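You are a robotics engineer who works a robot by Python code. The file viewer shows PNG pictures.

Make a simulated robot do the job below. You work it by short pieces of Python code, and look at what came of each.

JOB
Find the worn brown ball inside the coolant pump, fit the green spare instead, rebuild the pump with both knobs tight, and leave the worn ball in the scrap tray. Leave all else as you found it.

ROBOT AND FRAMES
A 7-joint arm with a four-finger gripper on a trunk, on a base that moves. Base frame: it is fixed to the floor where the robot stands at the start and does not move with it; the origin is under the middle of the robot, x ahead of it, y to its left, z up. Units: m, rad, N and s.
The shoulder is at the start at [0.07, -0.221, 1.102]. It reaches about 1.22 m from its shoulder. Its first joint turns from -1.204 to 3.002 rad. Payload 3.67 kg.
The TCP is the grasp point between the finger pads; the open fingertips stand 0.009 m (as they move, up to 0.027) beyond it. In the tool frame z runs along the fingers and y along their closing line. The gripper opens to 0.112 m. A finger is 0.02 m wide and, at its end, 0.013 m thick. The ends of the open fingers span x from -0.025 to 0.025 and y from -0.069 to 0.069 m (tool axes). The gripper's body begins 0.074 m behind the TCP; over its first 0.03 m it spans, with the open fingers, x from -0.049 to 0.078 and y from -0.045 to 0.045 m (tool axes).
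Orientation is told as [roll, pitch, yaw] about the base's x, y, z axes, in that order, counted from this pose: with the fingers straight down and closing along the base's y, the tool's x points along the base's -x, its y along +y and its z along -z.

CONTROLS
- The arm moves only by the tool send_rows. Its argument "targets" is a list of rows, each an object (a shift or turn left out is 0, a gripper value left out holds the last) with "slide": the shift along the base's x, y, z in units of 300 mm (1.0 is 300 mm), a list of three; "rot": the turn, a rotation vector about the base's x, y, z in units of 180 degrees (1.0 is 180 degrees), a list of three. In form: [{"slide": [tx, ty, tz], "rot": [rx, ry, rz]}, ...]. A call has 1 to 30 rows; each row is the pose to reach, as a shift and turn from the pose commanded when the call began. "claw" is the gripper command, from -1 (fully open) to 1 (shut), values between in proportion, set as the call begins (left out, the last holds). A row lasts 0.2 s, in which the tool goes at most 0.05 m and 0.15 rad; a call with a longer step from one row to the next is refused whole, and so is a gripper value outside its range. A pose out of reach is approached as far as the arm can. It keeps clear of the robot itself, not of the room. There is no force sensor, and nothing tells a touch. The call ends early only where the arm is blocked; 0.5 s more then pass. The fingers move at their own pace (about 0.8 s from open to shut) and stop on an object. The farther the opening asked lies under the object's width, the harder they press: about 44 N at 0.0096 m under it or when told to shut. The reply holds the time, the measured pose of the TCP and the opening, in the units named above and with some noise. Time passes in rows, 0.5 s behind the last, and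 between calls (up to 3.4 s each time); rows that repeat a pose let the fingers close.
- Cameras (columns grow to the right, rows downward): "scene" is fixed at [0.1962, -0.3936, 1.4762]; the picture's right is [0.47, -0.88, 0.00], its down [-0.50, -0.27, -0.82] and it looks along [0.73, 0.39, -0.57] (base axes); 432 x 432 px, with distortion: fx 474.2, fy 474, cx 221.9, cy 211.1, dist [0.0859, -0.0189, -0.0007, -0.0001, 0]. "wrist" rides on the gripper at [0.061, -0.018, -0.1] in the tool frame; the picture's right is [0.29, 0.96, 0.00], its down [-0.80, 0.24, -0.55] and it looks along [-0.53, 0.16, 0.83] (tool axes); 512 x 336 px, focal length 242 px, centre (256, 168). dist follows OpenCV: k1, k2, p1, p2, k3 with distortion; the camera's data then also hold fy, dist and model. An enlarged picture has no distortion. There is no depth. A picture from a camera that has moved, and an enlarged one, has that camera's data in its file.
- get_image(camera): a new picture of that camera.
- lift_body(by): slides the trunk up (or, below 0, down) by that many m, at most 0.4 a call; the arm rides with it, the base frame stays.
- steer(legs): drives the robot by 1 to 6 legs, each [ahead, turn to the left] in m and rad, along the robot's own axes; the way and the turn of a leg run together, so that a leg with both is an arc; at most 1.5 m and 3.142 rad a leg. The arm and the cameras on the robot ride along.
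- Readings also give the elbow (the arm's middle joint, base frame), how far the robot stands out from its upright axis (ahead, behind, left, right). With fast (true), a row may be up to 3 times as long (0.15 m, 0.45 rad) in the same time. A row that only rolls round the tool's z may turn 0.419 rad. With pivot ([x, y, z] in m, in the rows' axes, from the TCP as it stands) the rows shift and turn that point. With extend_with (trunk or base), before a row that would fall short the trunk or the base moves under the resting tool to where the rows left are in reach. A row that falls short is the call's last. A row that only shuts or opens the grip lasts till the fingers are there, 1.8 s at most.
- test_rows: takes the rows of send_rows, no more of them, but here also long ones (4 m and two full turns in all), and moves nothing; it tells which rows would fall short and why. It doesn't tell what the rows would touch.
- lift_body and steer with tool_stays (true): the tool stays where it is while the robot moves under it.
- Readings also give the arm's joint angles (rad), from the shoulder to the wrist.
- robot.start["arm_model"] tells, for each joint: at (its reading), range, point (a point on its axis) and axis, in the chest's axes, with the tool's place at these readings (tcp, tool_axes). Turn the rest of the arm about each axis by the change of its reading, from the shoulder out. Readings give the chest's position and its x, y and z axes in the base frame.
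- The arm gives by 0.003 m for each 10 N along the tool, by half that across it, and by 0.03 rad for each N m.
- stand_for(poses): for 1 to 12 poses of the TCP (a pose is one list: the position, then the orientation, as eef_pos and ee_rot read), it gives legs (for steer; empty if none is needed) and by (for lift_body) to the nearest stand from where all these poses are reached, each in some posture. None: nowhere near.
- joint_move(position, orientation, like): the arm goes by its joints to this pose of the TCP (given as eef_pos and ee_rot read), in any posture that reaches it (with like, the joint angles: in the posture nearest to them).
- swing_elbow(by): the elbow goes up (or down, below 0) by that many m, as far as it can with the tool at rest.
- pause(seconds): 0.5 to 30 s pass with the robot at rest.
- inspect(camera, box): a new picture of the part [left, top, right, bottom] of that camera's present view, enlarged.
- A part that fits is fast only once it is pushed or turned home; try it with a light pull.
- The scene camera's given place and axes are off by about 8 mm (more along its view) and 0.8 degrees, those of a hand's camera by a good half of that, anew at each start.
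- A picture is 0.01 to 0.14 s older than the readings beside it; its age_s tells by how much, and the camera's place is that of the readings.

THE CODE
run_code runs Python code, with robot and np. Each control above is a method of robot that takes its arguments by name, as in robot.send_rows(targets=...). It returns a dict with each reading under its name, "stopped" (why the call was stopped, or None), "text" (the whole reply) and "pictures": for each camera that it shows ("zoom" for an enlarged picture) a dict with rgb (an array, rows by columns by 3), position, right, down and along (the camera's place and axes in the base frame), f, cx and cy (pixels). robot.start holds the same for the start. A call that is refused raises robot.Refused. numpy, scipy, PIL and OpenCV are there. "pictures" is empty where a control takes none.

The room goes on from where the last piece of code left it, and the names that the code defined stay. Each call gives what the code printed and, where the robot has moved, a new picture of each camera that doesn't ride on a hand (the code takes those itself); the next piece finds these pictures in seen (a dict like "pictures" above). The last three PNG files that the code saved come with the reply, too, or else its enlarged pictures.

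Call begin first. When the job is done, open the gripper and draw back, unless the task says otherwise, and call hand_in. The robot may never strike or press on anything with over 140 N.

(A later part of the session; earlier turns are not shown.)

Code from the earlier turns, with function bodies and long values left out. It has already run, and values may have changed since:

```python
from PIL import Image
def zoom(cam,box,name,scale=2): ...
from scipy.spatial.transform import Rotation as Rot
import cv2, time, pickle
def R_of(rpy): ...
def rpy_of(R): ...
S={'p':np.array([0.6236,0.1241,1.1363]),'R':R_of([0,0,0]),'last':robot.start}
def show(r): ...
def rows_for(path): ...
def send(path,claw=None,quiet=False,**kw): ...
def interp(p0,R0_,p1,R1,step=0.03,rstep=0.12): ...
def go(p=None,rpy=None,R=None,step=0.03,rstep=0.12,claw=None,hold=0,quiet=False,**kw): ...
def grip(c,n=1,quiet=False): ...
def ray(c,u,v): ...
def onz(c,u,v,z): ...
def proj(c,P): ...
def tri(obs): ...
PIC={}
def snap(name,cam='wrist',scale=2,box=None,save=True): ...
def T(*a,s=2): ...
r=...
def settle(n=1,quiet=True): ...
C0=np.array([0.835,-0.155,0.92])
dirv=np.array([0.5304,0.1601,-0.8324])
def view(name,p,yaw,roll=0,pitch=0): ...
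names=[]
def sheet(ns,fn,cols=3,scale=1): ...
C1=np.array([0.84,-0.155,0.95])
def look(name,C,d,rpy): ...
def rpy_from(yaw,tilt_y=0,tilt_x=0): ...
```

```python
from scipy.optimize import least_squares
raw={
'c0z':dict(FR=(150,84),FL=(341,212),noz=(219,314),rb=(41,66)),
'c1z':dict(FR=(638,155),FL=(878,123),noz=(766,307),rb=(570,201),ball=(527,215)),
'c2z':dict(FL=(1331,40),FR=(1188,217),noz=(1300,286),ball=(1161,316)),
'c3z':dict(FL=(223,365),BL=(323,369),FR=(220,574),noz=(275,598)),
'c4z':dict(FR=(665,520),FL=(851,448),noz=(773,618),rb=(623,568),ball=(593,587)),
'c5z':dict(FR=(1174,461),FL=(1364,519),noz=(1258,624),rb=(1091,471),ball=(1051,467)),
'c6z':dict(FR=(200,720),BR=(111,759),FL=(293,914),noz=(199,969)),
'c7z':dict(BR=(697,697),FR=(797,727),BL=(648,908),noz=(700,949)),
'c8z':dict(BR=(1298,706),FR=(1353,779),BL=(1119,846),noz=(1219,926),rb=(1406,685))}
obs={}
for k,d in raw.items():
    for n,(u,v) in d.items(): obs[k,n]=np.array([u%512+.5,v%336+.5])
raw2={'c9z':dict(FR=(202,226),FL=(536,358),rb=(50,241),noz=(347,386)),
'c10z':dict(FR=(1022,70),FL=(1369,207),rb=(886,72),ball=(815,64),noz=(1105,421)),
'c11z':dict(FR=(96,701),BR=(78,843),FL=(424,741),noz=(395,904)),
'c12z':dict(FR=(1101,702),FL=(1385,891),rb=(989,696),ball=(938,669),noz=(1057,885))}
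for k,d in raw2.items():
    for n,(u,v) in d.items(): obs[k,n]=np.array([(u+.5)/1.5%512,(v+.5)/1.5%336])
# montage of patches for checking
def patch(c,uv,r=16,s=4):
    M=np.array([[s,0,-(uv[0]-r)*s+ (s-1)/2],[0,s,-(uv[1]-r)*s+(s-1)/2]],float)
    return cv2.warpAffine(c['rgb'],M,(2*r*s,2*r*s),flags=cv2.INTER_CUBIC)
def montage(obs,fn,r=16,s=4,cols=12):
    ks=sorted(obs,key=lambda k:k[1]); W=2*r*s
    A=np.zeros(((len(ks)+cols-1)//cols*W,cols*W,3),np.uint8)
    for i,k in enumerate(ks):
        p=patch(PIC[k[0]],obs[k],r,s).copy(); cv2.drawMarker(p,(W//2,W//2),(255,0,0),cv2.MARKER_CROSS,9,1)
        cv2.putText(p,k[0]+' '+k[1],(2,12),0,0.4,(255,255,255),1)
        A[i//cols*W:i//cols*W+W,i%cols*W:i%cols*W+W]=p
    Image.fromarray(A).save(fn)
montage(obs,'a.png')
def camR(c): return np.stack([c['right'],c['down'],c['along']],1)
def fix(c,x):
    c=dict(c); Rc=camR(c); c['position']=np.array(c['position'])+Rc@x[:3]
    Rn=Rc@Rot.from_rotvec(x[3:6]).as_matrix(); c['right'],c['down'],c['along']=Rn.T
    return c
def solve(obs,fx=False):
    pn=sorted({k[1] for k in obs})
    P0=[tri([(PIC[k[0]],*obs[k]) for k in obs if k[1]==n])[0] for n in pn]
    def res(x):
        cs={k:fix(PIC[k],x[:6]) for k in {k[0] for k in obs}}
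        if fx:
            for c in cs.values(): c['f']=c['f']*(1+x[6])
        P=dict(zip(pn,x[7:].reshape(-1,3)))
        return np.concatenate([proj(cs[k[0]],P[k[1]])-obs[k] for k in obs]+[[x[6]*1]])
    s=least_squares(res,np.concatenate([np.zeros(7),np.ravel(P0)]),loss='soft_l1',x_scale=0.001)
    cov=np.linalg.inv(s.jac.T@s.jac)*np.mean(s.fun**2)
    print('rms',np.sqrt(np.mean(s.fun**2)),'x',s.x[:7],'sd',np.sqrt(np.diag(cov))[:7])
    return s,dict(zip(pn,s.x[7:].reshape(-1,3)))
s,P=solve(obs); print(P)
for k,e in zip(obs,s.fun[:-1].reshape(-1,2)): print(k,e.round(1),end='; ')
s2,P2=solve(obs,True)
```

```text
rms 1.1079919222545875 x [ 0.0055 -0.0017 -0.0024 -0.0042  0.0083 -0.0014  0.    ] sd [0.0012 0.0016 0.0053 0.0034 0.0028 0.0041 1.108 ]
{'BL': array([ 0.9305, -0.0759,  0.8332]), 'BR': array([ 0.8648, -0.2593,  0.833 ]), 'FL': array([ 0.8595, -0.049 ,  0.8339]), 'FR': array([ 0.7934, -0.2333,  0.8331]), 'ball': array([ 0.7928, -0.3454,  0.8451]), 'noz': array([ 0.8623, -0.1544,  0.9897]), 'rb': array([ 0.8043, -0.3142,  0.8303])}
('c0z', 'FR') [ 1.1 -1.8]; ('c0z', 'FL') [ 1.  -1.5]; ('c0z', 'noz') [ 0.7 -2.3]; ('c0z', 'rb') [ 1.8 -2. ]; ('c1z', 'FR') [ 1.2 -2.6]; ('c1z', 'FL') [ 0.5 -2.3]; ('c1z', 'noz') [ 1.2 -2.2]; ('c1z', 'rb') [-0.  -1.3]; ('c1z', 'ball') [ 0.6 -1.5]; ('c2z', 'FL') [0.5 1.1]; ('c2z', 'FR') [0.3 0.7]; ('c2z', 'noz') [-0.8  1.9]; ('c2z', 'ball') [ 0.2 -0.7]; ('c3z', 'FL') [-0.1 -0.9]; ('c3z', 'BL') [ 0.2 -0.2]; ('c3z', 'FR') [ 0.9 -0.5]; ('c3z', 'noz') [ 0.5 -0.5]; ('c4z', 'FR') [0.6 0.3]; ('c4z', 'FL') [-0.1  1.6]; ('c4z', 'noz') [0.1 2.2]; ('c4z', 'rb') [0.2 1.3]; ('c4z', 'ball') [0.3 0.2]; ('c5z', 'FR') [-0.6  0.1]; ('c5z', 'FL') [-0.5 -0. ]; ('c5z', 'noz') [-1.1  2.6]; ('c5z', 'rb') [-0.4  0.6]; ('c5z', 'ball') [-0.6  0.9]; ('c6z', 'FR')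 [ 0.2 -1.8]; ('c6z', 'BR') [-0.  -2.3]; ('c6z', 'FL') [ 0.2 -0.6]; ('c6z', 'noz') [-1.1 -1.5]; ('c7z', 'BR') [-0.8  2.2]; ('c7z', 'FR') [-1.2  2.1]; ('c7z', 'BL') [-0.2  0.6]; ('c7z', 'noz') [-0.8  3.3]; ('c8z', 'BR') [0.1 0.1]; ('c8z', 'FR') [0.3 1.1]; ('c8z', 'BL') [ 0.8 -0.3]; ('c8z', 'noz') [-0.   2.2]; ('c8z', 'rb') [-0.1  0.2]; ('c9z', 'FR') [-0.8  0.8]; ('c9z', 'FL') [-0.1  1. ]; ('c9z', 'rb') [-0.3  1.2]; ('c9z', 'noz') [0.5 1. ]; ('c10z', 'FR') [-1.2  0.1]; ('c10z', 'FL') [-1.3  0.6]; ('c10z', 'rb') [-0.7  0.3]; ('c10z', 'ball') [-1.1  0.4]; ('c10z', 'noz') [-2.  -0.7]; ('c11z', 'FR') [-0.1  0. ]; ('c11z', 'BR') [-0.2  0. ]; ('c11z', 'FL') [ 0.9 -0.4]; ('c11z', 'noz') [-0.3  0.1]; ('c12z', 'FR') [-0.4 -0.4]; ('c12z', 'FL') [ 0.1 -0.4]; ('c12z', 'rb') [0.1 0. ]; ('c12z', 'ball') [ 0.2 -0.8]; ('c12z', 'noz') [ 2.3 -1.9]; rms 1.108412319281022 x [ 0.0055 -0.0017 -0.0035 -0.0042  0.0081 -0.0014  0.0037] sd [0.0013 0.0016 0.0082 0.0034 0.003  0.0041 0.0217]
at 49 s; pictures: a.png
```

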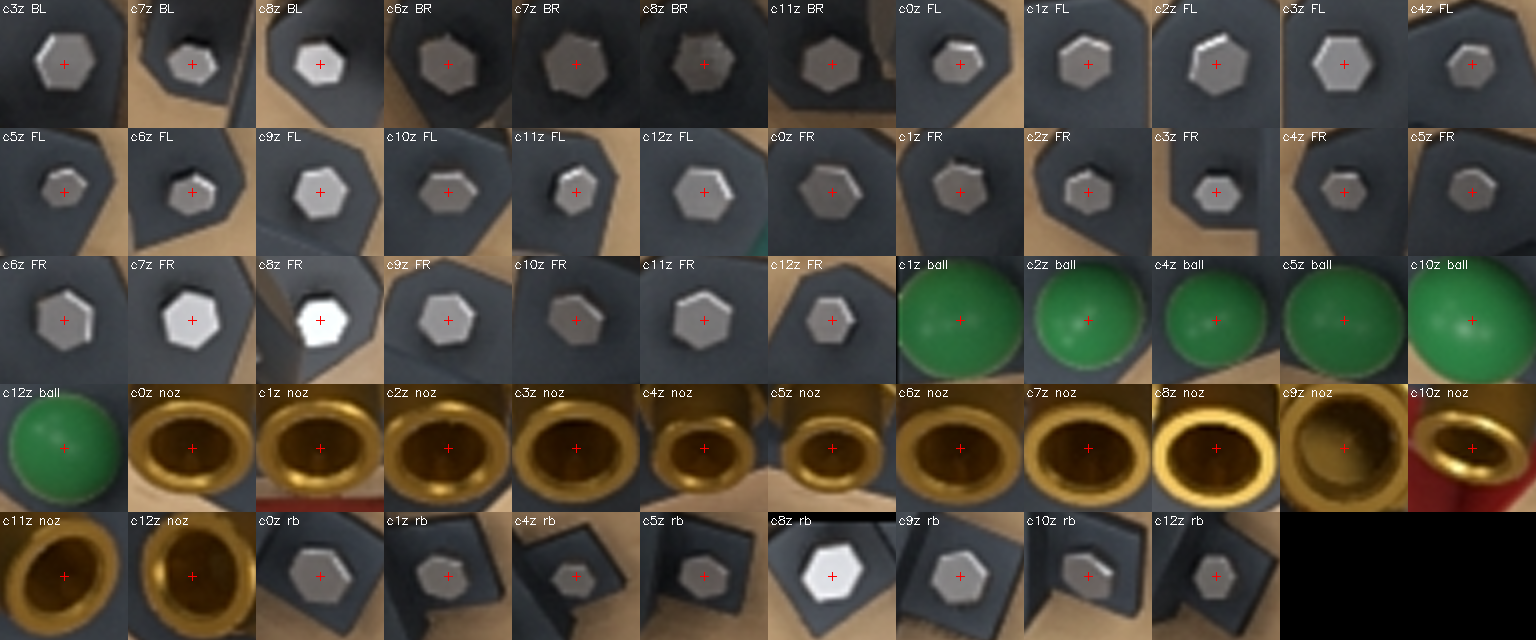

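```python
AM=robot.start['arm_model']
def fk(q):
    R=np.eye(3);t=np.zeros(3);pts=[]
    for i in range(7):
        a=np.array(AM['axis'][i]);a/=np.linalg.norm(a);p=np.array(AM['point'][i])
        pts.append(R@p+t)
        Ri=Rot.from_rotvec(a*(q[i]-AM['at'][i])).as_matrix()
        t=t+R@(p-Ri@p);R=R@Ri
    return R@np.array(AM['tcp'])+t,R@np.array(AM['tool_axes']).T,pts
r=S['last']; print(r['text'])
pp,RR,pts=fk(r['joint angles']); print(pp+np.array(r['chest position']),rpy_of(RR))
base=np.array([0.74,-0.12,1.14]); 
def shift_between(a,b):
    A=cv2.cvtColor(PIC[a]['rgb'],cv2.COLOR_RGB2GRAY).astype(np.float32);B=cv2.cvtColor(PIC[b]['rgb'],cv2.COLOR_RGB2GRAY).astype(np.float32)
    W=np.eye(2,3,dtype=np.float32)
    cv2.findTransformECC(A,B,W,cv2.MOTION_EUCLIDEAN,(3,100,1e-6),None,5)
    return W@np.array([256,168,1])-np.array([256,168])
for i,d in enumerate([(0,0,0.04),(0.04,0,0),(-0.04,0,0),(0,0.04,0),(0,-0.04,0),(0,0,-0.03),(0,0,0.04)]):
    go(base+d,[0,0,-0.33],quiet=True); go(base,hold=2,quiet=True); r=settle(2); show(r)
    c=snap('r%d'%i,box=[200,120,310,192],save=False)
    print('   pred',proj(c,P['noz']*0.5+P['FR']*0.5)-proj(PIC['r0'],P['noz']*0.5+P['FR']*0.5),'seen',shift_between('r0','r%d'%i),c['f'])
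sheet(['r0','r1'],'a.png',cols=2)
```

```text
time: 49.0
eef_pos: [0.7195, -0.1211, 1.2009]
ee_rot: [0.0, 0.002, -0.299]
finger_gap: 0.112
joint angles: [2.705, 0.272, 0.501, 1.651, -0.456, -1.244, 0.834]
elbow: [0.313, -0.3434, 1.5486]
joints allow a turn about the tool's z of: [2.443, -4.363]
trunk travel left (down, up): [-0.55, 0.29]
robot x, y, heading: [0.0024, -0.0014, 0.001]
stands out: [0.783, 0.28, 0.3, 0.433]
chest position: [0.0005, -0.0011, 1.1027]
chest axes: [[1.0, -0.0001, 0.0], [0.0001, 1.0, 0.0006], [0.0, -0.0006, 1.0]]
[ 0.7208 -0.1222  1.2019] [-0.0018  0.0013 -0.2986]
t 52.7 pos [0.7399, -0.1216, 1.1409] rot [-0.001, 0.002, -0.327] gap 0.112 q [2.637, 0.253, 0.473, 1.67, -0.471, -1.147, 0.862] stop None
   pred [0. 0.] seen [-0. -0.] 1127.2
t 54.9 pos [0.7393, -0.1202, 1.14] rot [-0.001, 0.002, -0.327] gap 0.112 q [2.639, 0.248, 0.469, 1.669, -0.464, -1.147, 0.857] stop None
   pred [-5.4898 -5.1655] seen [-3.3067 -0.9293] 1127.2
t 57.2 pos [0.74, -0.1206, 1.1401] rot [-0.001, 0.001, -0.329] gap 0.112 q [2.635, 0.253, 0.473, 1.672, -0.473, -1.145, 0.862] stop None
   pred [-4.3097  0.1245] seen [0.5977 2.2544] 1127.2
t 59.6 pos [0.7386, -0.1189, 1.1374] rot [0.0, 0.002, -0.328] gap 0.112 q [2.635, 0.255, 0.476, 1.674, -0.476, -1.145, 0.866] stop None
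   pred [-5.5389  2.0607] seen [-0.9642  4.3016] 1127.2
t 61.8 pos [0.7397, -0.1193, 1.1391] rot [0.001, 0.001, -0.329] gap 0.112 q [2.635, 0.25, 0.473, 1.669, -0.469, -1.145, 0.86] stop None
   pred [-4.0314 -1.5817] seen [-2.8287  0.1532] 1127.2
t 63.9 pos [0.7419, -0.1185, 1.1393] rot [0.001, 0.001, -0.329] gap 0.112 q [2.635, 0.25, 0.471, 1.667, -0.469, -1.145, 0.86] stop None
   pred [-2.1283 -8.0253] seen [-2.492  -1.7555] 1127.2
t 66.2 pos [0.7414, -0.1196, 1.1401] rot [0.001, 0.001, -0.329] gap 0.112 q [2.634, 0.255, 0.478, 1.67, -0.476, -1.147, 0.866] stop None
   pred [-4.6255 -2.5966] seen [-2.3268  0.1102] 1127.2
at 66 s; pictures: scene, a.png
```

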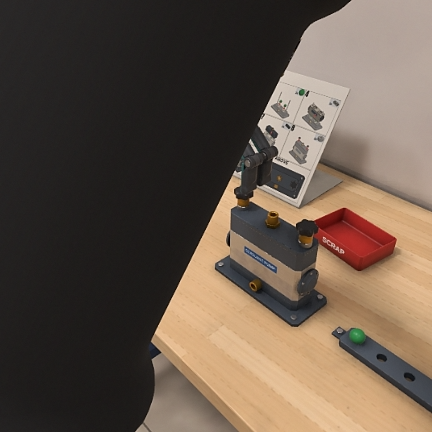

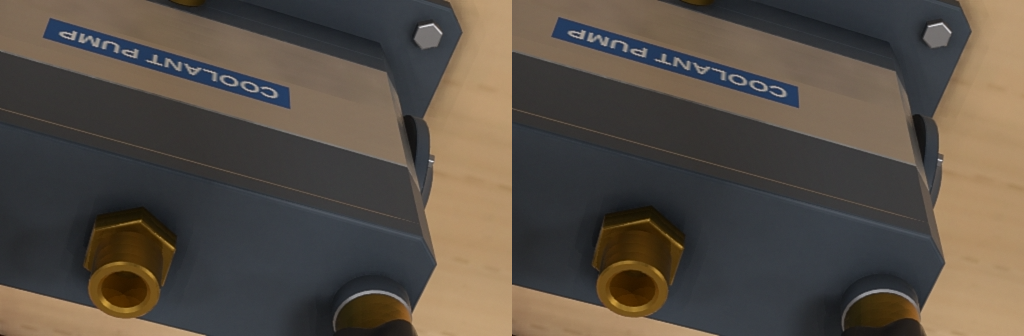

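```python
# nominal mount from start data
c=PIC['c0']; 
Ms=[];ts=[]
for n in ['c%d'%i for i in range(13)]:
    c=PIC[n]; R=R_of(c['ee_rot']); Ms.append(R.T@camR(c)); ts.append(R.T@(c['position']-np.array(c['eef_pos'])))
print(np.array(ts)); Mn=Rot.from_matrix(Ms).mean().as_matrix(); tn=np.mean(ts,0); print(Mn,tn)
def recam(c,mode):
    c=dict(c)
    if mode=='read': return c
    Rr=camR(c)@Mn.T
    R=c['cmd'][1] if mode=='cmd' else Rr
    c['position']=c['cmd'][0]+R@tn; c['right'],c['down'],c['along']=(R@Mn).T
    return c
def solve(obs,mode,fx=False):
    pn=sorted({k[1] for k in obs})
    C={k:recam(PIC[k],mode) for k in {k[0] for k in obs}}
    P0=[tri([(C[k[0]],*obs[k]) for k in obs if k[1]==n])[0] for n in pn]
    def res(x):
        cs={k:fix(C[k],x[:6]) for k in C}
        if fx:
            for c in cs.values(): c['f']=c['f']*(1+x[6])
        P=dict(zip(pn,x[7:].reshape(-1,3)))
        return np.concatenate([proj(cs[k[0]],P[k[1]])-obs[k] for k in obs]+[[x[6]*1]])
    s=least_squares(res,np.concatenate([np.zeros(7),np.ravel(P0)]),loss='soft_l1',x_scale=0.001)
    cov=np.linalg.inv(s.jac.T@s.jac)*np.mean(s.fun**2)
    print(mode,'rms',np.sqrt(np.mean(s.fun**2)),'x',s.x[:7],'sd',np.sqrt(np.diag(cov))[:7])
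    return s,dict(zip(pn,s.x[7:].reshape(-1,3)))
for m in ['read','mix','cmd']:
    s,P=solve(obs,m); print(P)
    E={}
    for k,e in zip(obs,s.fun[:-1].reshape(-1,2)): E.setdefault(k[0],[]).append(e)
    print({k:np.mean(v,0).round(1).tolist() for k,v in E.items()})
```

```text
[[ 0.0608 -0.018  -0.1002]
 [ 0.0607 -0.0187 -0.1   ]
 [ 0.0627 -0.0195 -0.1002]
 [ 0.0605 -0.019  -0.1018]
 [ 0.0621 -0.0199 -0.1015]
 [ 0.0628 -0.0176 -0.1   ]
 [ 0.0599 -0.0161 -0.0994]
 [ 0.0616 -0.0178 -0.0989]
 [ 0.0604 -0.0185 -0.0996]
 [ 0.0627 -0.0176 -0.1006]
 [ 0.0609 -0.0162 -0.1013]
 [ 0.0623 -0.0172 -0.0992]
 [ 0.0617 -0.0171 -0.0999]]
[[ 0.2881 -0.797  -0.5308]
 [ 0.9576  0.2397  0.1597]
 [-0.0001 -0.5543  0.8323]] [ 0.0615 -0.0179 -0.1002]
read rms 1.1079919222545875 x [ 0.0055 -0.0017 -0.0024 -0.0042  0.0083 -0.0014  0.    ] sd [0.0012 0.0016 0.0053 0.0034 0.0028 0.0041 1.108 ]
{'BL': array([ 0.9305, -0.0759,  0.8332]), 'BR': array([ 0.8648, -0.2593,  0.833 ]), 'FL': array([ 0.8595, -0.049 ,  0.8339]), 'FR': array([ 0.7934, -0.2333,  0.8331]), 'ball': array([ 0.7928, -0.3454,  0.8451]), 'noz': array([ 0.8623, -0.1544,  0.9897]), 'rb': array([ 0.8043, -0.3142,  0.8303])}
{'c0z': [1.2, -1.9], 'c1z': [0.7, -2.0], 'c2z': [0.1, 0.8], 'c3z': [0.4, -0.5], 'c4z': [0.2, 1.1], 'c5z': [-0.6, 0.8], 'c6z': [-0.2, -1.6], 'c7z': [-0.7, 2.0], 'c8z': [0.2, 0.6], 'c9z': [-0.2, 1.0], 'c10z': [-1.3, 0.1], 'c11z': [0.1, -0.1], 'c12z': [0.4, -0.7]}
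mix rms 1.3302492008904523 x [ 0.0039 -0.0032  0.0031 -0.0078  0.0108 -0.0052  0.    ] sd [0.0016 0.0015 0.0068 0.0036 0.0037 0.0064 1.3302]
{'BL': array([ 0.9292, -0.0766,  0.8357]), 'BR': array([ 0.8648, -0.2589,  0.8358]), 'FL': array([ 0.8597, -0.0513,  0.8347]), 'FR': array([ 0.7951, -0.2333,  0.8349]), 'ball': array([ 0.7951, -0.3442,  0.8463]), 'noz': array([ 0.8627, -0.1551,  0.988 ]), 'rb': array([ 0.8063, -0.3123,  0.8322])}
{'c0z': [1.0, -3.7], 'c1z': [-1.1, -0.4], 'c2z': [0.9, -0.1], 'c3z': [0.6, -0.3], 'c4z': [-0.9, -0.0], 'c5z': [0.6, 0.2], 'c6z': [0.7, 1.4], 'c7z': [-1.3, -0.0], 'c8z': [0.4, 0.1], 'c9z': [-1.1, -0.2], 'c10z': [-2.7, 0.2], 'c11z': [0.7, -0.1], 'c12z': [1.9, 0.6]}
cmd rms 1.4550366251812719 x [ 0.003  -0.005  -0.0133 -0.0107  0.0138 -0.0119 -0.    ] sd [0.002  0.0018 0.008  0.0041 0.0045 0.0069 1.455 ]
{'BL': array([ 0.9322, -0.0724,  0.8314]), 'BR': array([ 0.8667, -0.2634,  0.8307]), 'FL': array([ 0.8602, -0.0468,  0.8298]), 'FR': array([ 0.7936, -0.2372,  0.8304]), 'ball': array([ 0.7938, -0.3516,  0.8439]), 'noz': array([ 0.8635, -0.1551,  0.9895]), 'rb': array([ 0.8057, -0.3194,  0.8285])}
{'c0z': [0.6, -3.8], 'c1z': [0.1, 0.0], 'c2z': [1.1, 0.1], 'c3z': [-0.1, -0.0], 'c4z': [-3.0, 0.1], 'c5z': [0.4, 0.8], 'c6z': [0.8, 1.7], 'c7z': [-0.9, 0.6], 'c8z': [0.1, -0.9], 'c9z': [0.1, -0.5], 'c10z': [-2.2, -0.8], 'c11z': [0.3, 0.2], 'c12z': [1.5, 0.3]}
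at 66 s; pictures: none, as the robot has not moved
```

```python
CH=np.array([0.0003,-0.001,1.102])
lo=np.array(AM['range'])[:,0];hi=np.array(AM['range'])[:,1]
def ik(p,R,ey,q0):
    def f(q):
        a,B,pts=fk(q); return np.concatenate([(a+CH-p),0.3*Rot.from_matrix(B@R.T).as_rotvec(),[0.1*(pts[3][1]-ey)]])
    s=least_squares(f,np.clip(q0,lo+.01,hi-.01),bounds=(lo,hi)); return s.x,np.abs(s.fun).max(),fk(s.x)[2][3]+CH
q0=np.array(S['last']['joint angles'])
for p in ([0.84,-0.16,1.15],[0.84,-0.22,1.0],[0.72,-0.1,0.85],[0.79,-0.35,0.85]):
  for ey in (-0.2,-0.1,-0.03):
    print(p,ey,ik(np.array(p),R_of([0,0,-0.33]),ey,q0))
q,_,_=ik(np.array([0.8,-0.16,1.16]),R_of([0,0,-0.33]),-0.1,q0)
def jmove(p,rpy,like):
    r=robot.joint_move(position=list(map(float,p)),orientation=list(map(float,rpy)),like=list(map(float,like))); S['last']=r
    S['p']=np.array(p,float);S['R']=R_of(rpy); show(r); print('elbow',r['elbow']); return r
jmove([0.8,-0.16,1.16],[0,0,-0.33],q)
r=settle(5,quiet=False); print(r['elbow'])
```

```text
[0.84, -0.16, 1.15] -0.2 (array([ 2.5663, -0.0354,  0.0787,  1.3806, -0.0141, -1.185 ,  0.4208]), np.float64(1.6253665080512292e-13), array([ 0.3833, -0.201 ,  1.5183]))
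[0.84, -0.16, 1.15] -0.1 (array([ 2.553 , -0.2495, -0.2019,  1.3806,  0.339 , -1.2226,  0.1761]), np.float64(1.427666794506788e-09), array([ 0.3806, -0.101 ,  1.5029]))
[0.84, -0.16, 1.15] -0.03 (array([ 2.5011, -0.4014, -0.4254,  1.3806,  0.5851, -1.2995,  0.0143]), np.float64(0.0001987671529479339), array([ 0.3864, -0.033 ,  1.4708]))
[0.84, -0.22, 1.0] -0.2 (array([ 2.4431, -0.0442, -0.046 ,  1.5093,  0.0788, -0.9366,  0.2765]), np.float64(1.6801541667451424e-10), array([ 0.4321, -0.201 ,  1.4766]))
[0.84, -0.22, 1.0] -0.1 (array([ 2.4059, -0.256 , -0.2985,  1.5093,  0.4646, -0.9993,  0.0052]), np.float64(9.529381044635862e-14), array([ 0.4354, -0.101 ,  1.4537]))
[0.84, -0.22, 1.0] -0.03 (array([ 2.3412, -0.4014, -0.5   ,  1.5093,  0.7156, -1.0941, -0.1579]), np.float64(0.00042350053936131006), array([ 0.4408, -0.0352,  1.4173]))
[0.72, -0.1, 0.85] -0.2 (array([ 2.3905, -0.0256,  0.2212,  1.8473, -0.2474, -0.5662,  0.7201]), np.float64(1.9094209241510287e-09), array([ 0.4508, -0.201 ,  1.4576]))
[0.72, -0.1, 0.85] -0.1 (array([ 2.4188, -0.2319,  0.0503,  1.8473,  0.2615, -0.5678,  0.3008]), np.float64(1.0686093218637005e-09), array([ 0.4319, -0.101 ,  1.4573]))
[0.72, -0.1, 0.85] -0.03 (array([ 2.4168, -0.382 , -0.0758,  1.8473,  0.5875, -0.6348,  0.0401]), np.float64(1.7889517704011705e-09), array([ 0.4179, -0.031 ,  1.44  ]))
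[0.79, -0.35, 0.85] -0.2 (array([ 2.2808, -0.0627, -0.3147,  1.6532,  0.4343, -0.7082, -0.1722]), np.float64(1.6138500005804653e-13), array([ 0.4869, -0.201 ,  1.4146]))
[0.79, -0.35, 0.85] -0.1 (array([ 2.1808, -0.2729, -0.5647,  1.6532,  0.8503, -0.8592, -0.456 ]), np.float64(9.953149415764529e-15), array([ 0.5026, -0.101 ,  1.3667]))
[0.79, -0.35, 0.85] -0.03 (array([ 2.0744, -0.4014, -0.7632,  1.6532,  1.0748, -1.0036, -0.581 ]), np.float64(0.0011369945247817453), array([ 0.5108, -0.0424,  1.3148]))
t 68.7 pos [0.8002, -0.1594, 1.159] rot [0.002, 0.003, -0.331] gap 0.112 q [2.641, -0.225, -0.145, 1.491, 0.29, -1.187, 0.197] stop None
elbow [0.3463, -0.1082, 1.5281]
t 69.8 pos [0.8005, -0.1593, 1.1606] rot [0.002, 0.003, -0.331] gap 0.112 q [2.641, -0.225, -0.143, 1.492, 0.29, -1.187, 0.197] stop None
[0.3463, -0.1082, 1.5281]
at 70 s; pictures: scene
```

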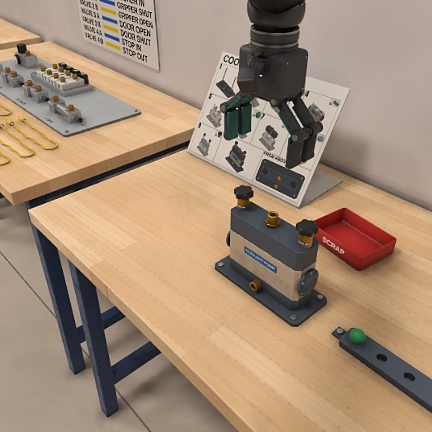

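```python
pc=np.array([0.862,-0.155,1.085])
go(pc+[0,0,0.05],quiet=True); go(pc,hold=2)
def roll_to(yaw,dz=0,step=0.4,claw=None,quiet=True,hold=0):
    # pure turn about vertical from S['yaw'] (unwrapped)
    y0=S['yaw']; n=max(1,int(np.ceil(abs(yaw-y0)/step))); p0=S['p'].copy(); r=None
    path=[(p0+np.array([0,0,dz])*i/n,R_of([0,0,y0+(yaw-y0)*i/n])) for i in range(1,n+1)]
    k=max(1,int(3.0/(abs(yaw-y0)/n+1e-9))); k=min(k,28)
    while path:
        ch,path=path[:k],path[k:]
        if not path: ch=ch+[ch[-1]]*hold
        r=send(ch,claw=claw,quiet=quiet)
        if r['stopped']: break
    S['yaw']=yaw; return r
S['yaw']=-0.33
nm=[]
for i,y in enumerate(np.radians([-150,-110,-70,-30,10,50,90,130,160])):
    roll_to(y,hold=2); r=settle(2); show(r)
    snap('k%d'%i,save=False); snap('k%dz'%i,box=[130,0,382,165],save=False); nm.append('k%dz'%i)
roll_to(-0.33)
sheet(nm,'a.png')
```

```text
t 73.2 pos [0.8617, -0.1552, 1.0838] rot [0.002, 0.003, -0.329] gap 0.112 q [2.475, -0.188, -0.113, 1.372, 0.244, -1.126, 0.248] stop None
t 75.6 pos [0.8625, -0.1539, 1.0847] rot [0.0, -0.001, -2.614] gap 0.112 q [2.464, -0.251, -0.197, 1.37, 0.351, -1.145, 2.464] stop None
t 77.0 pos [0.8624, -0.1543, 1.085] rot [0.0, -0.002, -1.923] gap 0.112 q [2.478, -0.15, -0.058, 1.37, 0.168, -1.115, 1.895] stop None
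t 78.4 pos [0.8621, -0.1557, 1.0856] rot [-0.003, 0.001, -1.223] gap 0.112 q [2.477, -0.028, 0.098, 1.37, -0.044, -1.11, 1.337] stop None
t 80.0 pos [0.8628, -0.1561, 1.0844] rot [-0.002, 0.0, -0.523] gap 0.112 q [2.454, 0.089, 0.253, 1.367, -0.251, -1.131, 0.777] stop None
t 81.4 pos [0.8618, -0.155, 1.0847] rot [0.0, 0.002, 0.172] gap 0.112 q [2.424, 0.183, 0.389, 1.37, -0.426, -1.166, 0.197] stop None
t 82.9 pos [0.861, -0.1555, 1.0833] rot [0.005, 0.0, 0.87] gap 0.112 q [2.375, 0.278, 0.536, 1.372, -0.59, -1.218, -0.396] stop None
t 84.6 pos [0.8615, -0.1555, 1.0853] rot [-0.001, -0.004, 1.568] gap 0.112 q [2.32, 0.36, 0.681, 1.374, -0.74, -1.278, -1.009] stop None
t 86.0 pos [0.8629, -0.1553, 1.0835] rot [-0.002, -0.004, 2.266] gap 0.112 q [2.262, 0.415, 0.805, 1.372, -0.85, -1.34, -1.648] stop None
t 87.5 pos [0.8628, -0.1552, 1.0837] rot [-0.001, -0.004, 2.792] gap 0.112 q [2.218, 0.45, 0.892, 1.37, -0.925, -1.388, -2.136] stop None
at 91 s; pictures: scene, a.png
```

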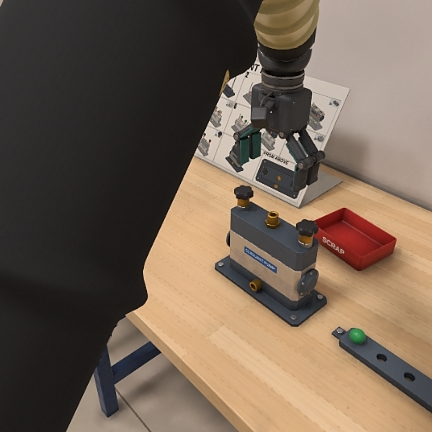

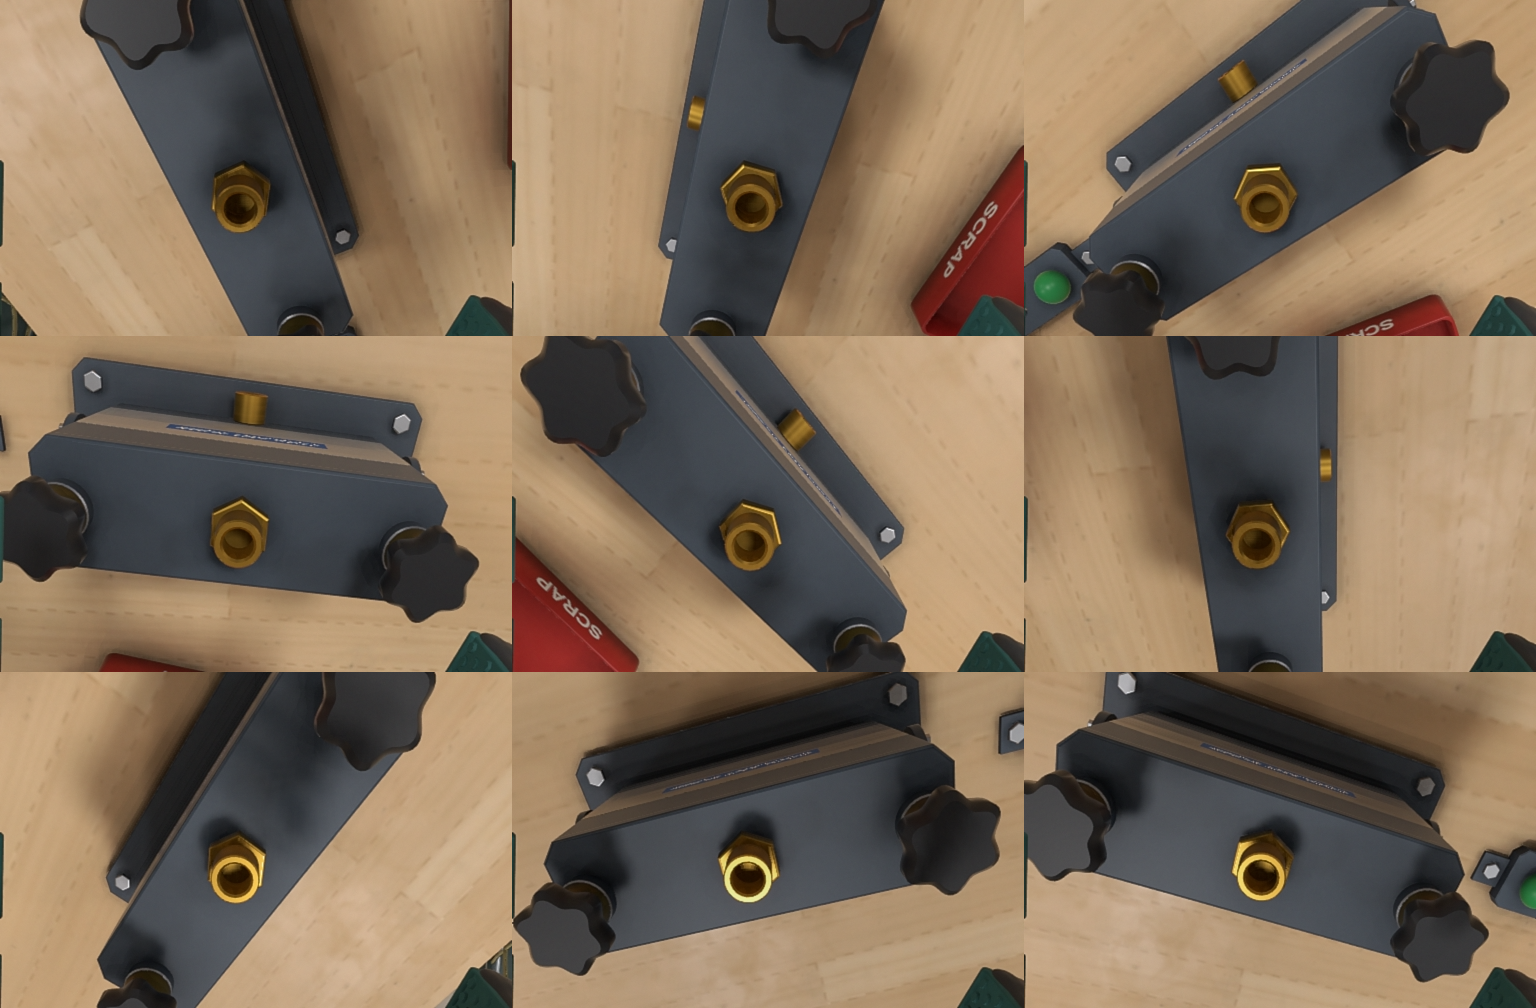

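```python
from scipy.ndimage import map_coordinates, gaussian_filter
from scipy.optimize import minimize
raw3={'k0z':dict(noz=(240,208),BR=(343,237)),'k1z':dict(noz=(751,207)),'k2z':dict(noz=(1265,209),FR=(1122,163),ball=(1052,287)),
'k3z':dict(noz=(238,543),FR=(92,381),FL=(401,423)),'k4z':dict(noz=(749,544),FL=(887,535)),'k5z':dict(noz=(1257,545)),
'k6z':dict(noz=(235,879),BL=(122,882)),'k7z':dict(noz=(748,879),BL=(595,777),BR=(897,693)),'k8z':dict(noz=(1262,877),BL=(1126,684),BR=(1425,786),rb=(1491,871))}
for k,d in raw3.items():
    for n,(u,v) in d.items(): obs[k,n]=np.array([u%512+.5,v%336+.5])
s,P=solve(obs,'read'); X=s.x[:6].copy()
def rect(c,cen,half,res=0.0001,yaw=0):
    # top-down picture of plane z=cen[2]; up=+x', left=+y'
    if np.isscalar(half): half=(half,half)
    a=np.arange(-half[0],half[0],res)+res/2; b=np.arange(-half[1],half[1],res)+res/2
    ex=np.array([np.cos(yaw),np.sin(yaw),0]);ey=np.array([-np.sin(yaw),np.cos(yaw),0])
    G=np.array(cen)-a[:,None,None]*ex-b[None,:,None]*ey
    uv=(proj(c,G)-0.5).astype(np.float32)
    return cv2.remap(c['rgb'],uv[...,0],uv[...,1],cv2.INTER_CUBIC)
def samp(img,uv): 
    return np.stack([map_coordinates(img[...,i],[uv[...,1]-.5,uv[...,0]-.5],order=1,mode='nearest') for i in range(img.shape[2])],-1)
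ims=[]
for k in obs:
    if k[1]=='noz':
        c=fix(PIC[k[0]],X); p=onz(c,*obs[k],P['noz'][2]); im=rect(c,p,0.0128).copy()
        for rr in (60,90): cv2.circle(im,(128,128),rr,(0,255,255),1)
        ims.append(im)
def grid(ims,fn,cols=6):
    h=max(i.shape[0] for i in ims); w=max(i.shape[1] for i in ims); cols=min(cols,len(ims))
    A=np.zeros(((len(ims)+cols-1)//cols*h,cols*w,3),np.uint8)
    for k,i in enumerate(ims): A[k//cols*h:k//cols*h+i.shape[0],k%cols*w:k%cols*w+i.shape[1]]=i
    Image.fromarray(A).save(fn)
grid(ims,'a.png')
```

```text
read rms 1.1914686508089685 x [ 0.006  -0.0015 -0.002  -0.0038  0.0067  0.0029  0.    ] sd [0.0004 0.0009 0.001  0.002  0.001  0.0022 1.1915]
at 91 s; pictures: a.png
```

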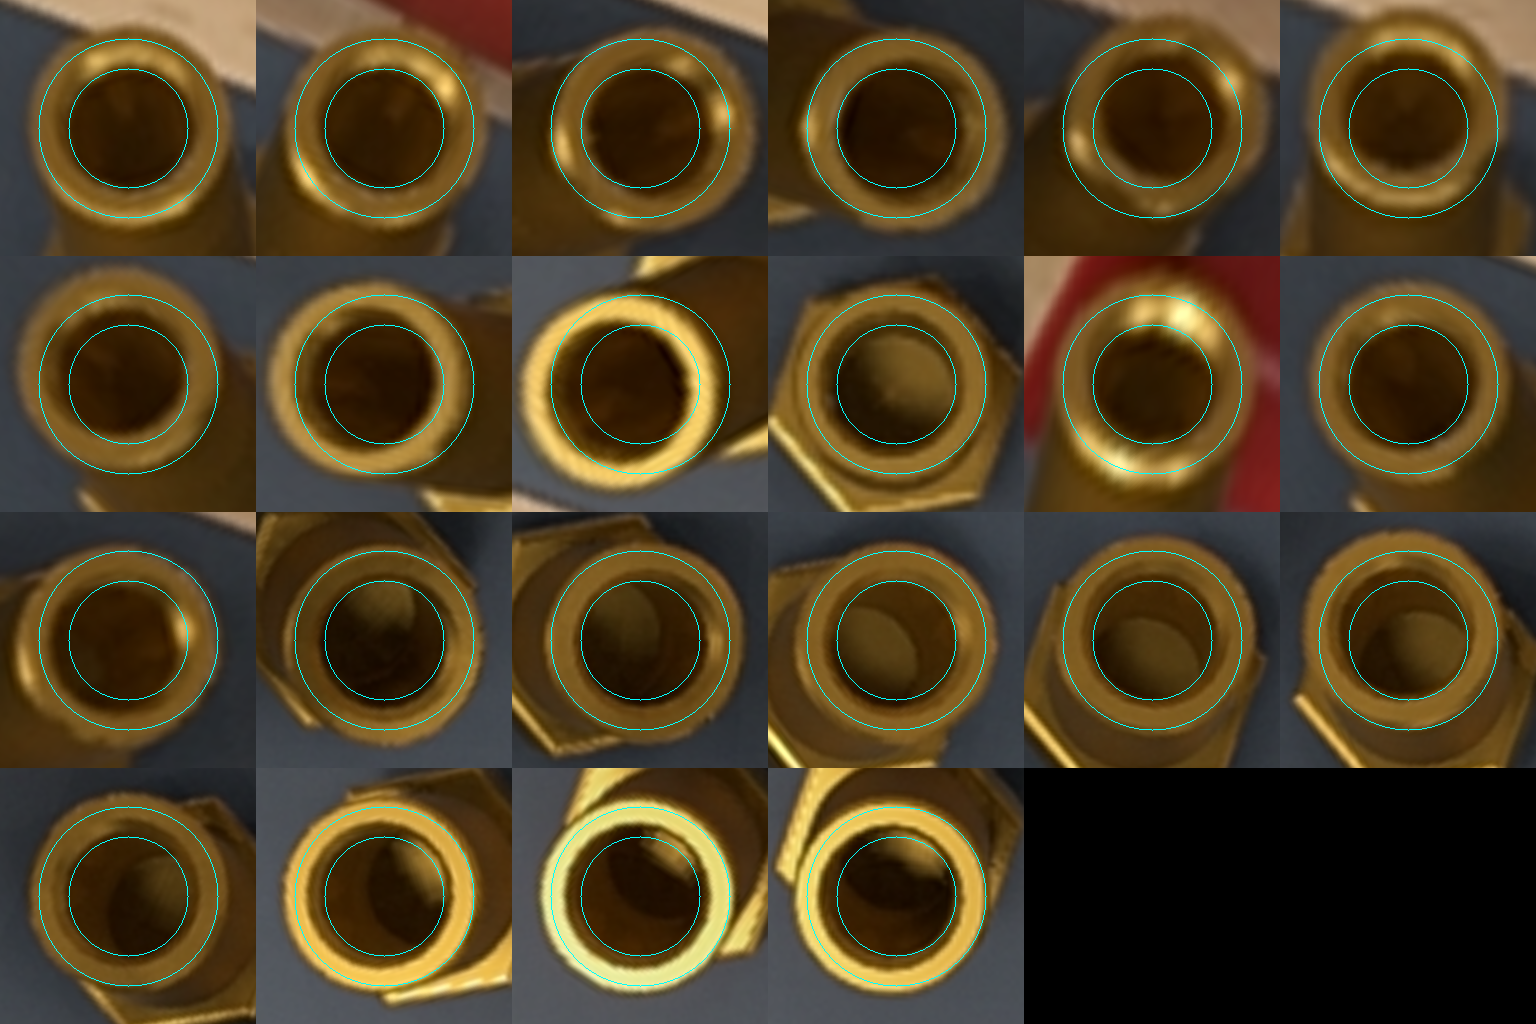

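```python
th=np.linspace(0,2*np.pi,72,endpoint=False); U=np.stack([np.cos(th),np.sin(th),0*th],1)
def ringfit(c,p,bands,chan,rng=0.003,stepm=0.0002):
    img=gaussian_filter(chan(c['rgb'].astype(float)),0.6)[...,None]
    def sc(d):
        q=p+np.array([d[0],d[1],0]); v=0
        for r,w in bands: v+=w*samp(img,proj(c,q+r*U)).mean()
        return -v
    g=np.arange(-rng,rng+1e-9,0.0005); best=min(((sc((a,b)),a,b) for a in g for b in g))
    o=minimize(lambda d:sc(d*1e-3),np.array(best[1:])*1e3,method='Nelder-Mead',options=dict(xatol=0.01,fatol=1e-5,initial_simplex=np.array(best[1:])*1e3+np.array([[0,0],[.3,0],[0,.3]])))
    return p+np.array([*(o.x*1e-3),0])
ims=[]
for k in obs:
    c=fix(PIC[k[0]],X); p=onz(c,*obs[k],P[k[1]][2])
    if k[1]=='noz':
        p=ringfit(c,p,[(0.0076,1),(0.0066,-1),(0.0093,1),(0.0104,-1)],lambda a:np.log(a[...,0]+10))
        obs[k]=proj(c,p); im=rect(c,p,0.0128).copy()
        for rr in (70,100): cv2.circle(im,(128,128),rr,(0,255,255),1)
        ims.append(im)
    elif k[1]=='ball':
        a=c['rgb'].astype(float); m=((a[...,1]-a[...,0]>20)&(a[...,1]-a[...,2]>15)).astype(np.uint8)
        n,l,st,ce=cv2.connectedComponentsWithStats(m); j=l[int(obs[k][1]),int(obs[k][0])]
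        if j>0 and np.linalg.norm(ce[j]+.5-obs[k])<3: obs[k]=ce[j]+.5
    else:
        p=ringfit(c,p,[(0.0036,1),(0.0056,-1)],lambda a:np.log(a[...,0]+10),rng=0.001); obs[k]=proj(c,p)
grid(ims,'a.png')
def solve2(obs,sp=0.0007,sr=0.0012,spx=0.4):
    pn=sorted({k[1] for k in obs}); vn=sorted({k[0] for k in obs})
    P0=[tri([(fix(PIC[k[0]],X),*obs[k]) for k in obs if k[1]==n])[0] for n in pn]
    def res(x):
        V=x[6+3*len(pn):].reshape(-1,6)
        cs={k:fix(PIC[k],x[:6]+v) for k,v in zip(vn,V)}
        P=dict(zip(pn,x[6:6+3*len(pn)].reshape(-1,3)))
        return np.concatenate([(proj(cs[k[0]],P[k[1]])-obs[k])/spx for k in obs]+[(V/np.array([sp]*3+[sr]*3)).ravel()])
    s=least_squares(res,np.concatenate([X,np.ravel(P0),np.zeros(6*len(vn))]),x_scale=0.001)
    cov=np.linalg.inv(s.jac.T@s.jac)
    print('px rms',np.sqrt(np.mean(s.fun[:2*len(obs)]**2))*spx,'prior rms',np.sqrt(np.mean(s.fun[2*len(obs):]**2)),'\nx',s.x[:6],'sd',np.sqrt(np.diag(cov))[:6])
    return s,dict(zip(pn,s.x[6:6+3*len(pn)].reshape(-1,3))),dict(zip(vn,s.x[6+3*len(pn):].reshape(-1,6)))
s,P,V=solve2(obs); X=s.x[:6].copy(); print(P)
print(np.array(list(V.values())).std(0))
```

```text
px rms 0.24783547769582454 prior rms 0.5659912801100749 
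x [ 0.0063 -0.0024 -0.0023 -0.0058  0.0062  0.0022] sd [0.0003 0.0005 0.001  0.0008 0.0009 0.0014]
{'BL': array([ 0.9309, -0.0755,  0.8317]), 'BR': array([ 0.8639, -0.2593,  0.8335]), 'FL': array([ 0.8601, -0.0491,  0.8318]), 'FR': array([ 0.7929, -0.2331,  0.8317]), 'ball': array([ 0.7922, -0.3453,  0.8453]), 'noz': array([ 0.8624, -0.1544,  0.9896]), 'rb': array([ 0.8035, -0.3149,  0.83  ])}
[0.0004 0.0006 0.0003 0.0006 0.0005 0.0005]
at 91 s; pictures: a.png
```

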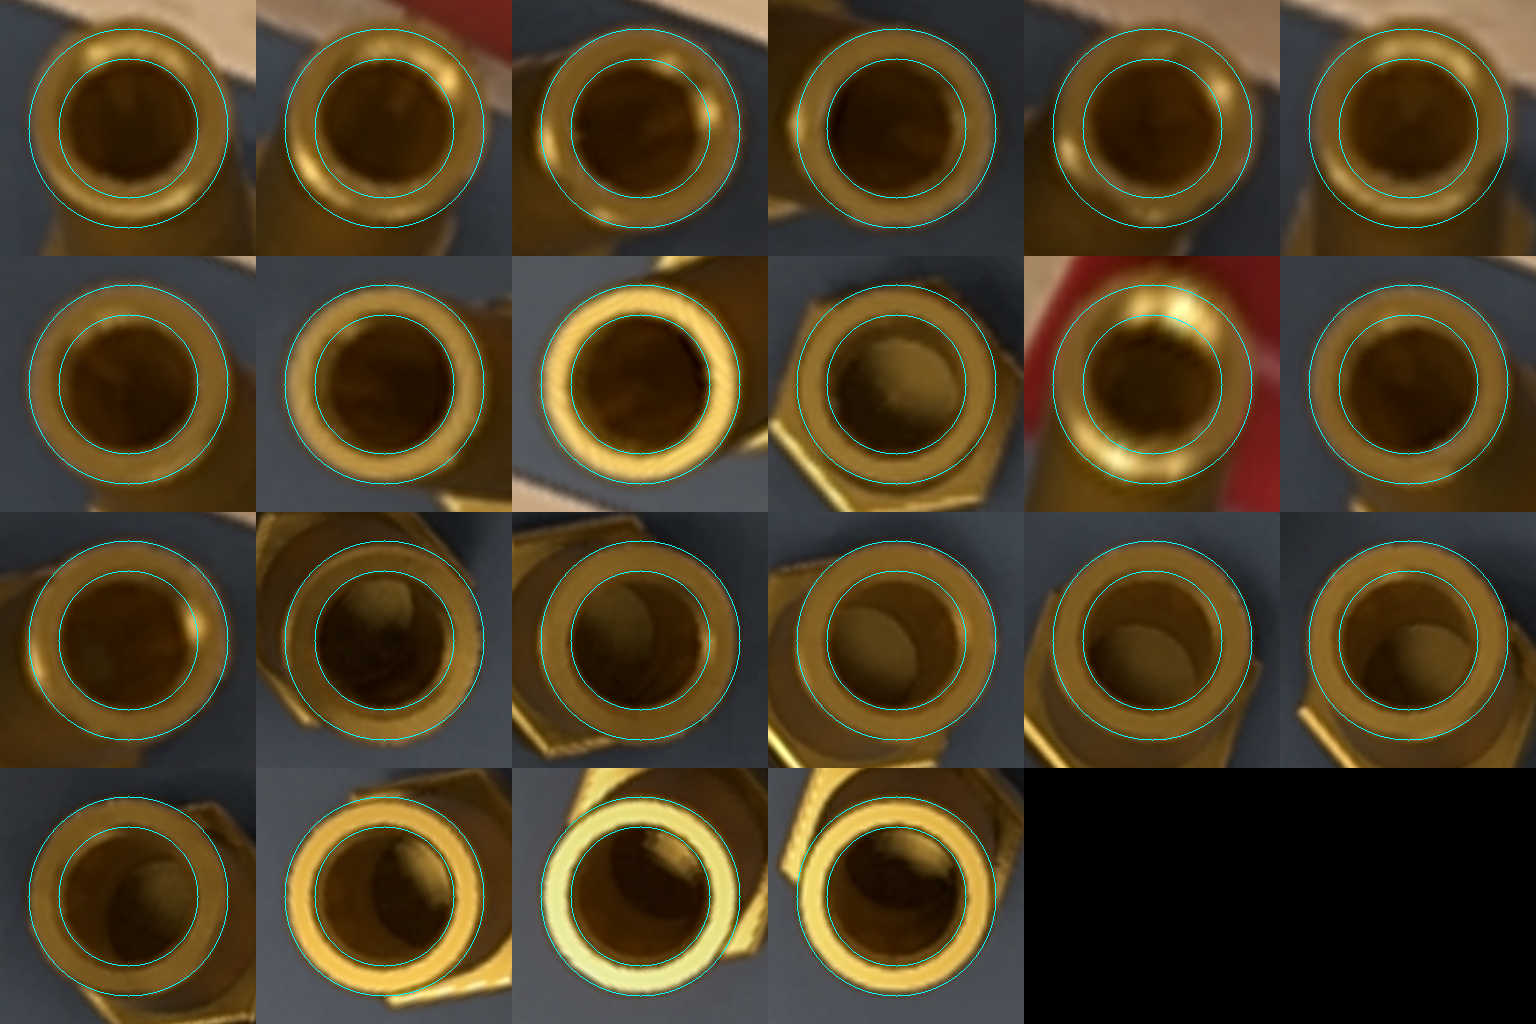

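```python
PY=-0.350; O=np.array([0.8622,-0.1543,0]); ex=np.array([np.cos(PY),np.sin(PY),0]); ey=np.array([-np.sin(PY),np.cos(PY),0]); ez=np.array([0,0,1.])
def W(a,b,z): return O+a*ex+b*ey+z*ez
def L(p): d=np.array(p)-O; return np.stack([d@ex,d@ey,d[...,2]],-1)
sobs=[('s1',(114,481),'FL'),('s1',(506,765),'FR'),('s1',(648,657),'BR'),('s1',(752,836),'rb'),('s1',(397,210),'noz')]
c=snap('s2',cam='scene',box=[322,312,394,384],save=False)
a=c['rgb'].astype(float); m=((a[...,1]-a[...,0]>20)&(a[...,1]-a[...,2]>15)).astype(np.uint8)
n,l,st,ce=cv2.connectedComponentsWithStats(m); j=1+np.argmax(st[1:,4]); print(st[j],ce[j]); sobs.append(('s2',tuple((ce[j]+.5)*2),'ball'))
P['BR'][2]=0.8318
def res(x): return np.concatenate([(proj(fix(PIC[k],x),P[n])-np.array(uv)/2)/0.6 for k,uv,n in sobs]+[x[:3]/0.01,x[3:]/0.014])
s=least_squares(res,np.zeros(6),x_scale=0.001); XS=s.x; print(XS,s.fun.round(1))
print('ball dia',st[j,2]/c['f']*((P['ball']-c['position'])@c['along']),st[j,3]/c['f']*((P['ball']-c['position'])@c['along']))
def C(n):
    c=PIC[n]
    if np.linalg.norm(np.array(c['position'])-[0.1962,-0.3936,1.4762])<0.003: return fix(c,XS)
    return fix(c,X+V.get(n,0))
def T(*a,s=2):
    p,e=tri([(C(a[i]),a[i+1][0]/s,a[i+1][1]/s) for i in range(0,len(a),2)]); return p,L(p),e
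print(T('s1',(237,78),'w1z',(632,566)),T('s1',(580,270),'w1z',(307,396)))
ims=[]
for b,vs in ((0.073,['k2z','k3z','k7z','k8z','c3z','s1']),(-0.073,['k4z','k7z','k8z','c9z','c7z','s1'])):
    for v in vs:
        im=rect(C(v),W(0,b,1.007),0.0256,0.0002,PY).copy(); cv2.circle(im,(128,128),90,(0,255,255),1); cv2.drawMarker(im,(128,128),(255,0,0),0,200,1); ims.append(im)
grid(ims,'a.png')
```

```text
[ 167   99   93   92 6805] [213.3046 144.7406]
[ 0.01   -0.0031  0.004  -0.0013  0.0031  0.0033] [-0.5 -1.5 -0.6  1.6  0.6  1.2  1.4  1.4  0.2  0.4 -0.5 -1.4  1.  -0.3
  0.4 -0.1  0.2  0.2]
ball dia 0.0261188320678016 0.02583798441115857
(array([ 0.8866, -0.0822,  1.0062]), array([-0.0018,  0.0761,  1.0062]), [0.0013, 0.0013]) (array([ 0.8378, -0.224 ,  1.0044]), array([ 0.001 , -0.0738,  1.0044]), [0.0011, 0.0011])
at 91 s; pictures: a.png
```

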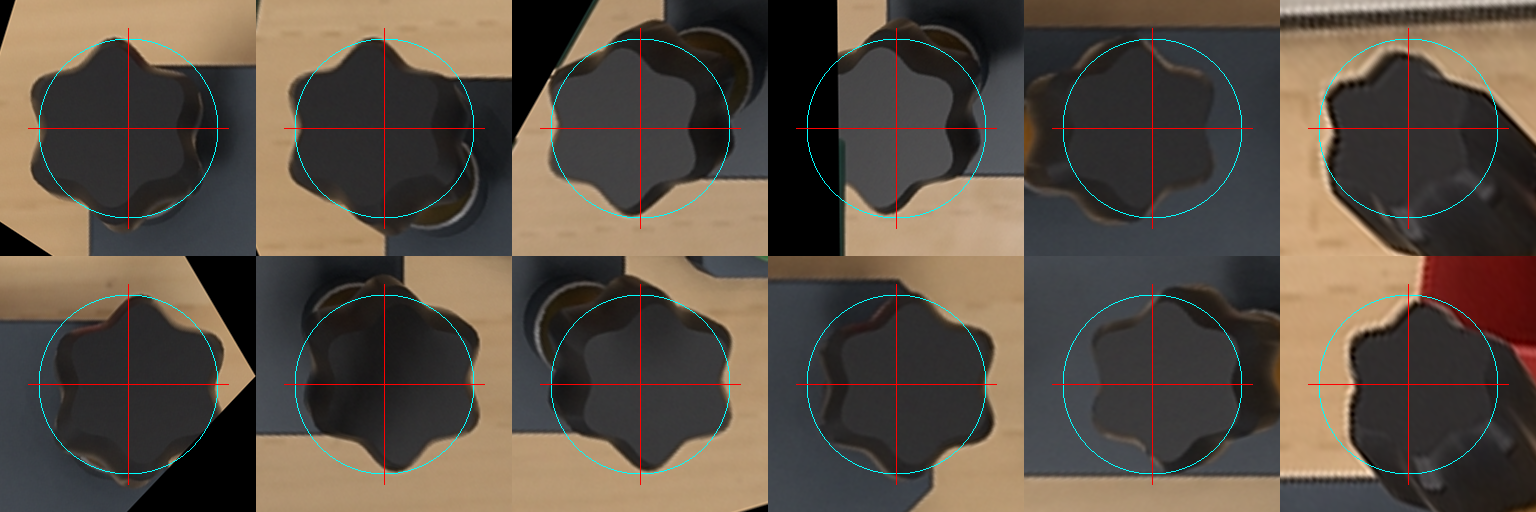

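```python
def rectv(c,org,u,v,ur,vr,res=0.0002,tick=0.01):
    # plane org+s*u+t*v ; picture right=+s, up=+t
    s_=np.arange(ur[0],ur[1],res)+res/2; t_=np.arange(vr[1],vr[0],-res)-res/2
    G=np.array(org)+s_[None,:,None]*u+t_[:,None,None]*v
    uv=(proj(c,G)-0.5).astype(np.float32); im=cv2.remap(c['rgb'],uv[...,0],uv[...,1],cv2.INTER_CUBIC).copy()
    for t in np.arange(np.ceil(vr[0]/tick),vr[1]/tick)*tick:
        y=int(round((vr[1]-t)/res)); cv2.line(im,(0,y),(12,y),(0,255,255),1); cv2.putText(im,'%d'%round(t*1000),(14,y+4),0,0.35,(0,255,255),1)
    for t in np.arange(np.ceil(ur[0]/tick),ur[1]/tick)*tick:
        x=int(round((t-ur[0])/res)); cv2.line(im,(x,0),(x,12),(0,255,255),1); cv2.putText(im,'%d'%round(t*1000),(x-8,24),0,0.35,(0,255,255),1)
    return im
ims=[rectv(C(v),W(0,0,0.970),-ey,ex,(-0.1,0.1),(-0.04,0.04),0.00027) for v in ['k3z','k7z','k8z','c9z','c5z','s1']]
grid(ims,'a.png',2)
ims=[rectv(C(v),W(-0.0245,0,0),-ey,ez,(-0.1,0.1),(0.81,0.99),0.00027) for v in ['c10z','s1']]
grid(ims,'b.png',2)
```

```text
at 91 s; pictures: a.png, b.png
```

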